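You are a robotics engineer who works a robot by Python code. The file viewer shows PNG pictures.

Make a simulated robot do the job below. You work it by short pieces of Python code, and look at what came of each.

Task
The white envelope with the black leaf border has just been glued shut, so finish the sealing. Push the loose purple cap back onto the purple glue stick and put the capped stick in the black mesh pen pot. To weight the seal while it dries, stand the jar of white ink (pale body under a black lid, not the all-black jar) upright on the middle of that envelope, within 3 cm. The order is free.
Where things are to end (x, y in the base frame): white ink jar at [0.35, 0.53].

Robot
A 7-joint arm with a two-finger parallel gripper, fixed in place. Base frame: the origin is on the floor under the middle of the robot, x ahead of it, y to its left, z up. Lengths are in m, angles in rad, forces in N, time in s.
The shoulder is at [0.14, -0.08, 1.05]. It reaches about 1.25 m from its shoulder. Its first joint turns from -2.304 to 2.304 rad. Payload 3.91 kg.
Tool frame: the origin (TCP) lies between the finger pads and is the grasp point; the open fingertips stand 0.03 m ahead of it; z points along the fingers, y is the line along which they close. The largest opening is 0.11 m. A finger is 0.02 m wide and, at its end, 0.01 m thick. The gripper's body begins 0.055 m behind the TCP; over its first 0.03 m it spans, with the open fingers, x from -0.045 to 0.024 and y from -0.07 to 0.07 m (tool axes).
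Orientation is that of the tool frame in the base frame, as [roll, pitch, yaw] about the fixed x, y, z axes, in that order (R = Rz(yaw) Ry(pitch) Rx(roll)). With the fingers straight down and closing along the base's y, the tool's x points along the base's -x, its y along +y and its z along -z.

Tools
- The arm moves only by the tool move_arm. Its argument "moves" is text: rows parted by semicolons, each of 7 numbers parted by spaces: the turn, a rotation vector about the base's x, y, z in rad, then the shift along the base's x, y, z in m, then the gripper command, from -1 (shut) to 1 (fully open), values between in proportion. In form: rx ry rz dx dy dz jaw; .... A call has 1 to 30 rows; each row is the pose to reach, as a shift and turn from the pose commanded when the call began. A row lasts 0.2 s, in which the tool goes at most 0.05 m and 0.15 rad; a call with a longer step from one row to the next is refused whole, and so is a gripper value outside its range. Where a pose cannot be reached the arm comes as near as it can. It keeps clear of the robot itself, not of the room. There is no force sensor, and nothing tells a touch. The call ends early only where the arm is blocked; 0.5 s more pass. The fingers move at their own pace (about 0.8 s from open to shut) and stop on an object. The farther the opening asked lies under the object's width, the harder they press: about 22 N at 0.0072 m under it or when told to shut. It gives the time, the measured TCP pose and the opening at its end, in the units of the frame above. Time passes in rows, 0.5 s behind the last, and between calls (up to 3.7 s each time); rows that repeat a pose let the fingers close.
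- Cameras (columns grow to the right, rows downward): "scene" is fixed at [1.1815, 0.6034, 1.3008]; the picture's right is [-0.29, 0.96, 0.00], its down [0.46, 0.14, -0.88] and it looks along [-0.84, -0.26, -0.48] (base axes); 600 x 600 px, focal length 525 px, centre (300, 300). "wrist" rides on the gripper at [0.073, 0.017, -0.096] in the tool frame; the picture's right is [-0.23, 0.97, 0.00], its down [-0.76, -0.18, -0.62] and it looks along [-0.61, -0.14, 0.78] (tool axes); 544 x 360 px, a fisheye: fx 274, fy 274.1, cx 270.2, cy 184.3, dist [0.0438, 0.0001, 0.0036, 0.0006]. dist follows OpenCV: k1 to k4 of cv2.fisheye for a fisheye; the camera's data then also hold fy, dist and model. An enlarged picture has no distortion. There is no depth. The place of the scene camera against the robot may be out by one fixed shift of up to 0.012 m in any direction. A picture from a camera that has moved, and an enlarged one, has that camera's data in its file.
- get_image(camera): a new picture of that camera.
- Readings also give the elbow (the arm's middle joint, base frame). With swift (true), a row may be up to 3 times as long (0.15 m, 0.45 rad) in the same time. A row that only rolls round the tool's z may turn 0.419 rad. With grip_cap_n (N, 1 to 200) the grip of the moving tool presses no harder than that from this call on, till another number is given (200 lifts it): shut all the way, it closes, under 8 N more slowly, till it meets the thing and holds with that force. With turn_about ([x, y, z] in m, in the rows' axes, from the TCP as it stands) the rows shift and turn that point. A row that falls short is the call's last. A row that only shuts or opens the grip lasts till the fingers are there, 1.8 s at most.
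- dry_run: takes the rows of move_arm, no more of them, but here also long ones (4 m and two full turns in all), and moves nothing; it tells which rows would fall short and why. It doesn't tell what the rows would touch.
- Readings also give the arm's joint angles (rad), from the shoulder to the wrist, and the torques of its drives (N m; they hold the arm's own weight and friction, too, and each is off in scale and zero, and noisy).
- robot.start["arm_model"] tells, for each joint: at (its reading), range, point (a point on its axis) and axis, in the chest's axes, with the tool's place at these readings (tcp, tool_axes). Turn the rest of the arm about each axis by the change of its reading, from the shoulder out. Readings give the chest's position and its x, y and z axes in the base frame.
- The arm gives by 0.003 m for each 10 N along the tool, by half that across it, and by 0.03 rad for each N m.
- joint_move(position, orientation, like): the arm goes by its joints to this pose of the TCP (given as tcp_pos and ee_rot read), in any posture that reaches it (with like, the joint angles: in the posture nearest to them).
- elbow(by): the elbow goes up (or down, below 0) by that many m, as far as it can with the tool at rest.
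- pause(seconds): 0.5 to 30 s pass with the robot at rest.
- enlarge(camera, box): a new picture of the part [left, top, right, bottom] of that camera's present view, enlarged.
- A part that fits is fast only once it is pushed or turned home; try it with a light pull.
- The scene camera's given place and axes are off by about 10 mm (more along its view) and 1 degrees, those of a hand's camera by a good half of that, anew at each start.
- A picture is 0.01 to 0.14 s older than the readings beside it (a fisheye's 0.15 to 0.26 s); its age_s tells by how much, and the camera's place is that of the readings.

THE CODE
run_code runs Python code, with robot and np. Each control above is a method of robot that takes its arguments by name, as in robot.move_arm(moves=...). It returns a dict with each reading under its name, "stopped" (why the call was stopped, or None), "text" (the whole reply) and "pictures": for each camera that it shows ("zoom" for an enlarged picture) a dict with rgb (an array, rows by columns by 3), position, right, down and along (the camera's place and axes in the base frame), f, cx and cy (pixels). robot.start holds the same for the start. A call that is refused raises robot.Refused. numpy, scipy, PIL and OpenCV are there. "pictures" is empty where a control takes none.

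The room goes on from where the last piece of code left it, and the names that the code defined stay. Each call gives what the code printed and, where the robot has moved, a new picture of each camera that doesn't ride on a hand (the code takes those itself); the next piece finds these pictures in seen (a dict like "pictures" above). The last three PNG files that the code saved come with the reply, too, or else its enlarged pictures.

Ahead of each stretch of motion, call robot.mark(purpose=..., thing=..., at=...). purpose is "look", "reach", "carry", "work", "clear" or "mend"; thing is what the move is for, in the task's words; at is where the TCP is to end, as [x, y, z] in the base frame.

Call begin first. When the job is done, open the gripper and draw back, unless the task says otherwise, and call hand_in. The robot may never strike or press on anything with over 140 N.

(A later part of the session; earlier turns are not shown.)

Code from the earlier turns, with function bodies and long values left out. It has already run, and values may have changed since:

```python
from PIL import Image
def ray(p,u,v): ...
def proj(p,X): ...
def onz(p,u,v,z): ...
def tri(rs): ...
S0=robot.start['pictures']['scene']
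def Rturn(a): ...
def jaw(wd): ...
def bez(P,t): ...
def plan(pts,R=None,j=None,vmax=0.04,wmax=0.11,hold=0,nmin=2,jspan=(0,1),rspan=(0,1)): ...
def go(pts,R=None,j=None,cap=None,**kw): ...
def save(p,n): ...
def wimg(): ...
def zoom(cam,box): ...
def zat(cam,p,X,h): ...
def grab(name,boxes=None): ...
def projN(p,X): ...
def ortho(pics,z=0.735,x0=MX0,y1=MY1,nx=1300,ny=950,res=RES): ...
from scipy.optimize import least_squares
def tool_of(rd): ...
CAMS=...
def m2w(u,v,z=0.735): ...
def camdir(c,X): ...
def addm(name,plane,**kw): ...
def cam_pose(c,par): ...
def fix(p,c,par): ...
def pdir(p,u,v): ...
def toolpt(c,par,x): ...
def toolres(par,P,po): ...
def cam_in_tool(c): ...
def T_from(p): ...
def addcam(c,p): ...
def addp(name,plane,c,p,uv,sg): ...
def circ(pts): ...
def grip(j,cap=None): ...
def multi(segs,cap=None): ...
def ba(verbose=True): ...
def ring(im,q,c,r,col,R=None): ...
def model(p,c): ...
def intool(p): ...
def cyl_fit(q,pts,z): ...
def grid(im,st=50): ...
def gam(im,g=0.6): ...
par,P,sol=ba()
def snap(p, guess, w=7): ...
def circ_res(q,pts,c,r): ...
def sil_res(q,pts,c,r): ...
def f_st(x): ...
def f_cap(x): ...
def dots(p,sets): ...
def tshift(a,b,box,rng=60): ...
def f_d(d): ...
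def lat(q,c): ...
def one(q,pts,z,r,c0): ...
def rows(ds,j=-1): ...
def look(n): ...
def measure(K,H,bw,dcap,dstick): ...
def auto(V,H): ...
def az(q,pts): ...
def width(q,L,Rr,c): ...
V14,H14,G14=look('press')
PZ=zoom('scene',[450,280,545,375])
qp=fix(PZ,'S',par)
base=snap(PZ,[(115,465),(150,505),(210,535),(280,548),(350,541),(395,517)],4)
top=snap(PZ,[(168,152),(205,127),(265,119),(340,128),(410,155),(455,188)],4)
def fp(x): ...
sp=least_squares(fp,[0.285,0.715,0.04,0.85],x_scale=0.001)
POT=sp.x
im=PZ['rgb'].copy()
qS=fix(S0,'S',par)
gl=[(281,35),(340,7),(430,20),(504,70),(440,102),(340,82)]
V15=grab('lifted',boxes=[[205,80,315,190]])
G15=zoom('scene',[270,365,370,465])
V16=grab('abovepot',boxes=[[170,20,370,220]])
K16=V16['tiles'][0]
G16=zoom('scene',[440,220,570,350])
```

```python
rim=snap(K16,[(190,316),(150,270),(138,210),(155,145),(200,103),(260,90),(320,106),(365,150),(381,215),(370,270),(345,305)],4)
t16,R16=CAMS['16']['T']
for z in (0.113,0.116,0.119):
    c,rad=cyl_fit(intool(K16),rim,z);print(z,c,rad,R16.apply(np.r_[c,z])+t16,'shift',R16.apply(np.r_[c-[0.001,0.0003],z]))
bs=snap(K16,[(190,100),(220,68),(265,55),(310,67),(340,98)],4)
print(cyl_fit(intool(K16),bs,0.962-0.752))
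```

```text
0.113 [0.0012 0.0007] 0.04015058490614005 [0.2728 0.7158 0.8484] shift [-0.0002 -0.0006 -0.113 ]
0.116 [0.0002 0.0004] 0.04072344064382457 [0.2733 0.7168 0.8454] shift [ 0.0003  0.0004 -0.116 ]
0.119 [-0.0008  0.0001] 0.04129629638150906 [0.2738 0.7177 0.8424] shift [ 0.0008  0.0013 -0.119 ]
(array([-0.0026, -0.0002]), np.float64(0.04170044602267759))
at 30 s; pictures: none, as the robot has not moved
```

```python
r=multi([dict(pts=[[0.274,0.715,0.856]],vmax=0.025),dict(pts=[[0.274,0.715,0.8475]],vmax=0.005)])
V17=grab('inpot',boxes=[[150,20,390,260]]);K17=V17['tiles'][0];save(K17,'a');print(T_from(V17['base'])[0])
G17=zoom('scene',[450,275,545,370]);save(G17,'b')
print(tshift(PZ,zoom('scene',[450,280,545,375]),(110,470,410,560)))
```

```text
rows 8 stopped None cmd [0.274  0.715  0.8475]
time_s: 31.5
tcp_pos: [0.2736, 0.716, 0.8505]
ee_rot: [-3.139, -0.002, -1.744]
gripper_width: 0.0221
joint angles: [-1.182, 0.857, 0.339, 1.543, -0.358, 0.806, 0.264]
joint torques: [-0.91, -44.41, 5.64, -10.96, -0.44, -0.03, 0.28]
elbow: [0.2905, 0.3305, 1.3709]
joints allow a turn about the tool's z of: [3.665, -3.665]
chest position: [0.1402, -0.0004, 1.0493]
chest axes: [[1.0, 0.0, 0.0], [0.0, 1.0, 0.0001], [0.0, -0.0001, 1.0]]
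[0.2762 0.7167 0.8507]
(array([ 0.0554, -0.0334]), np.float32(0.9812285))
at 31 s; pictures: scene, a.png, b.png
```

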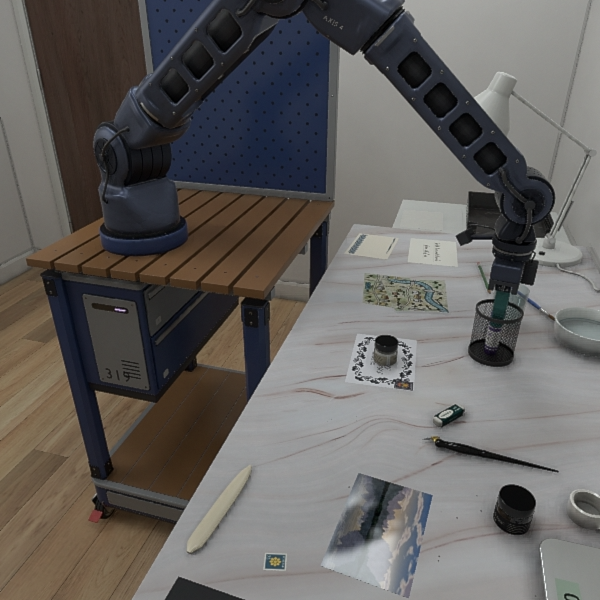

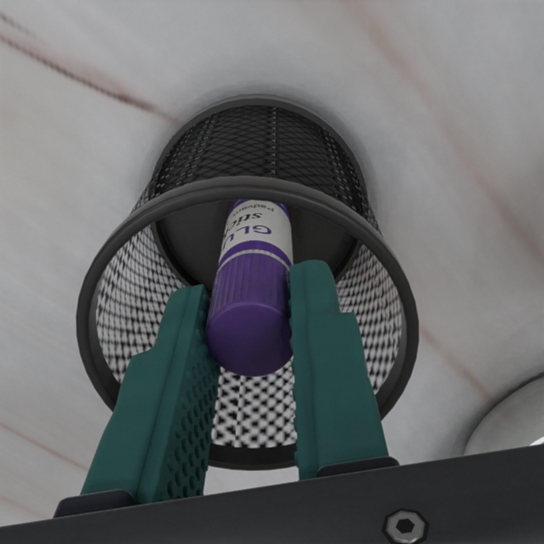

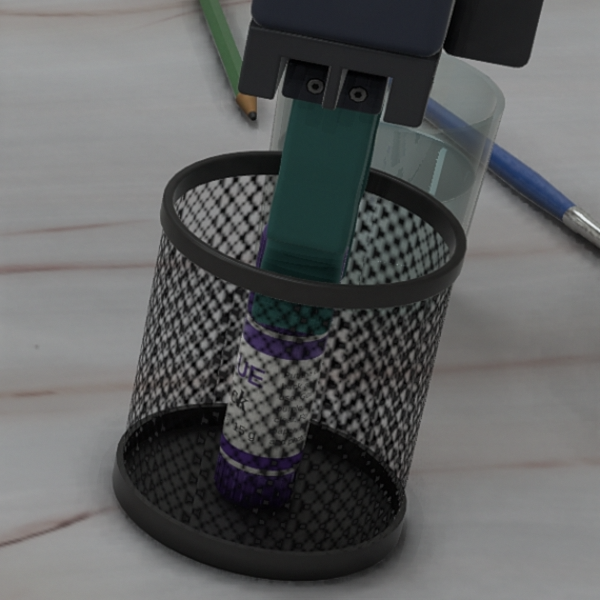

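```python
robot.mark(purpose='clear',thing='capped purple glue stick',at=[0.30,0.64,1.02])
r=grip(jaw(0.032))
r=multi([dict(pts=[[0.274,0.715,0.90]],vmax=0.02),dict(pts=[[0.274,0.715,0.98],[0.30,0.64,1.02]],j=1.0,jspan=(0.1,0.3),vmax=0.04)])
V18=grab('end',boxes=[[170,60,370,260]]);save(V18['base'],'a')
G18=zoom('scene',[450,280,545,375]);save(G18,'b')
E18=zoom('scene',[335,315,430,410]);save(E18,'c')
```

```text
time_s: 32.6
tcp_pos: [0.2743, 0.7168, 0.8468]
ee_rot: [-3.139, -0.002, -1.744]
gripper_width: 0.0321
joint angles: [-1.182, 0.86, 0.337, 1.543, -0.36, 0.801, 0.264]
joint torques: [-0.73, -49.76, 6.41, -13.96, -0.48, 0.27, 0.2]
elbow: [0.2926, 0.3289, 1.3729]
joints allow a turn about the tool's z of: [3.665, -3.665]
chest position: [0.1402, -0.0002, 1.0493]
chest axes: [[1.0, 0.0, 0.0], [0.0, 1.0, -0.0001], [0.0, 0.0001, 1.0]]
rows 10 stopped None cmd [0.3  0.64 1.02]
time_s: 35.2
tcp_pos: [0.2994, 0.6407, 1.0193]
ee_rot: [-3.137, 0.001, -1.745]
gripper_width: 0.1101
joint angles: [-1.058, 0.567, 0.407, 1.686, -0.269, 0.942, 0.168]
joint torques: [-0.19, -40.9, 5.59, -14.96, -0.43, 0.23, 0.13]
elbow: [0.2841, 0.2128, 1.4843]
joints allow a turn about the tool's z of: [3.84, -3.84]
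chest position: [0.1403, -0.0003, 1.0493]
chest axes: [[1.0, 0.0, -0.0001], [0.0, 1.0, 0.0], [0.0001, 0.0, 1.0]]
at 35 s; pictures: scene, a.png, b.png, c.png
```

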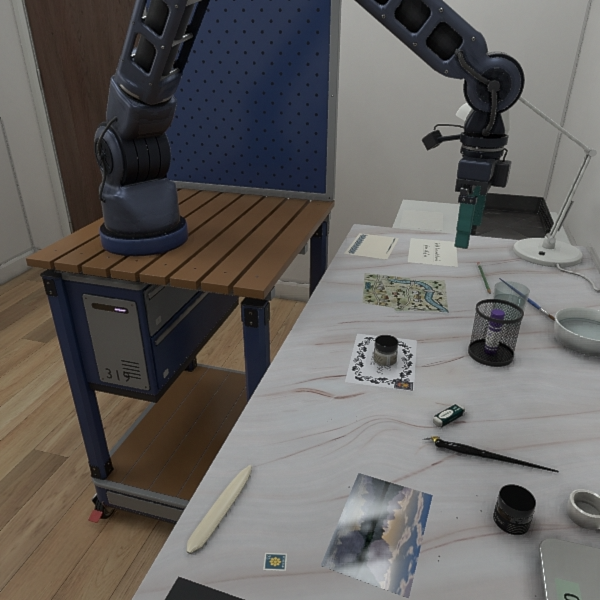

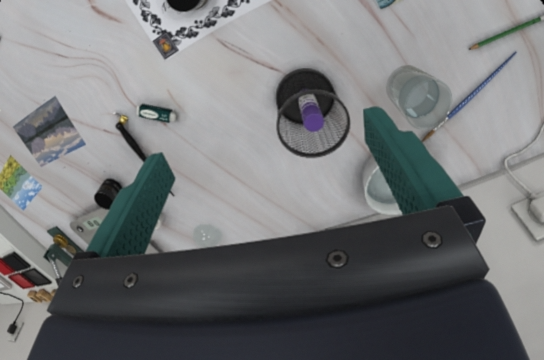

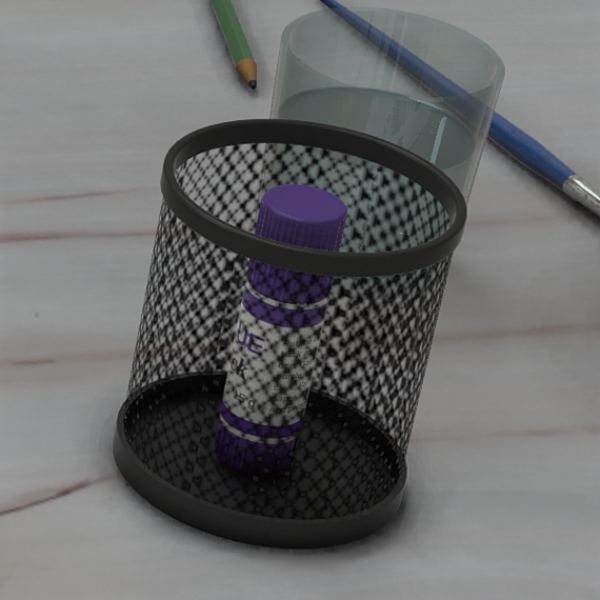

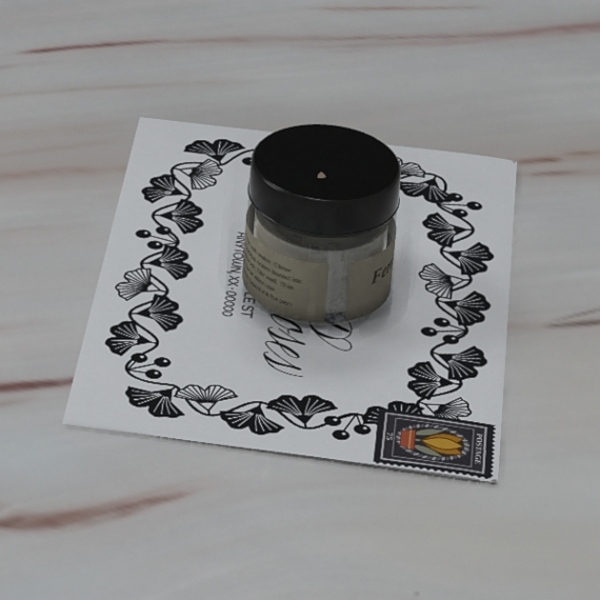

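```python
q=fix(E18,'S',par)
c=np.mean([onz(q,*p,par['z']+0.0005) for p in ((140,117),(517,161),(497,483),(62,424))],0)
j=onz(q,326,161,0.7928);print('envelope middle',c,'jar',j,'off',np.linalg.norm(c[:2]-j[:2]),'from goal',np.linalg.norm(j[:2]-[0.35,0.53]))
print('pot shift px',tshift(PZ,G18,(110,490,410,560)))
```

```text
envelope middle [0.3517 0.525  0.7494] jar [0.352  0.5282 0.7928] off 0.003189689110609008 from goal 0.0026766228254275536
pot shift px (array([ 0.2516, -0.5185]), np.float32(0.9925579))
at 35 s; pictures: none, as the robot has not moved
```

Request:
hand_in()

```text
Handed in.
```

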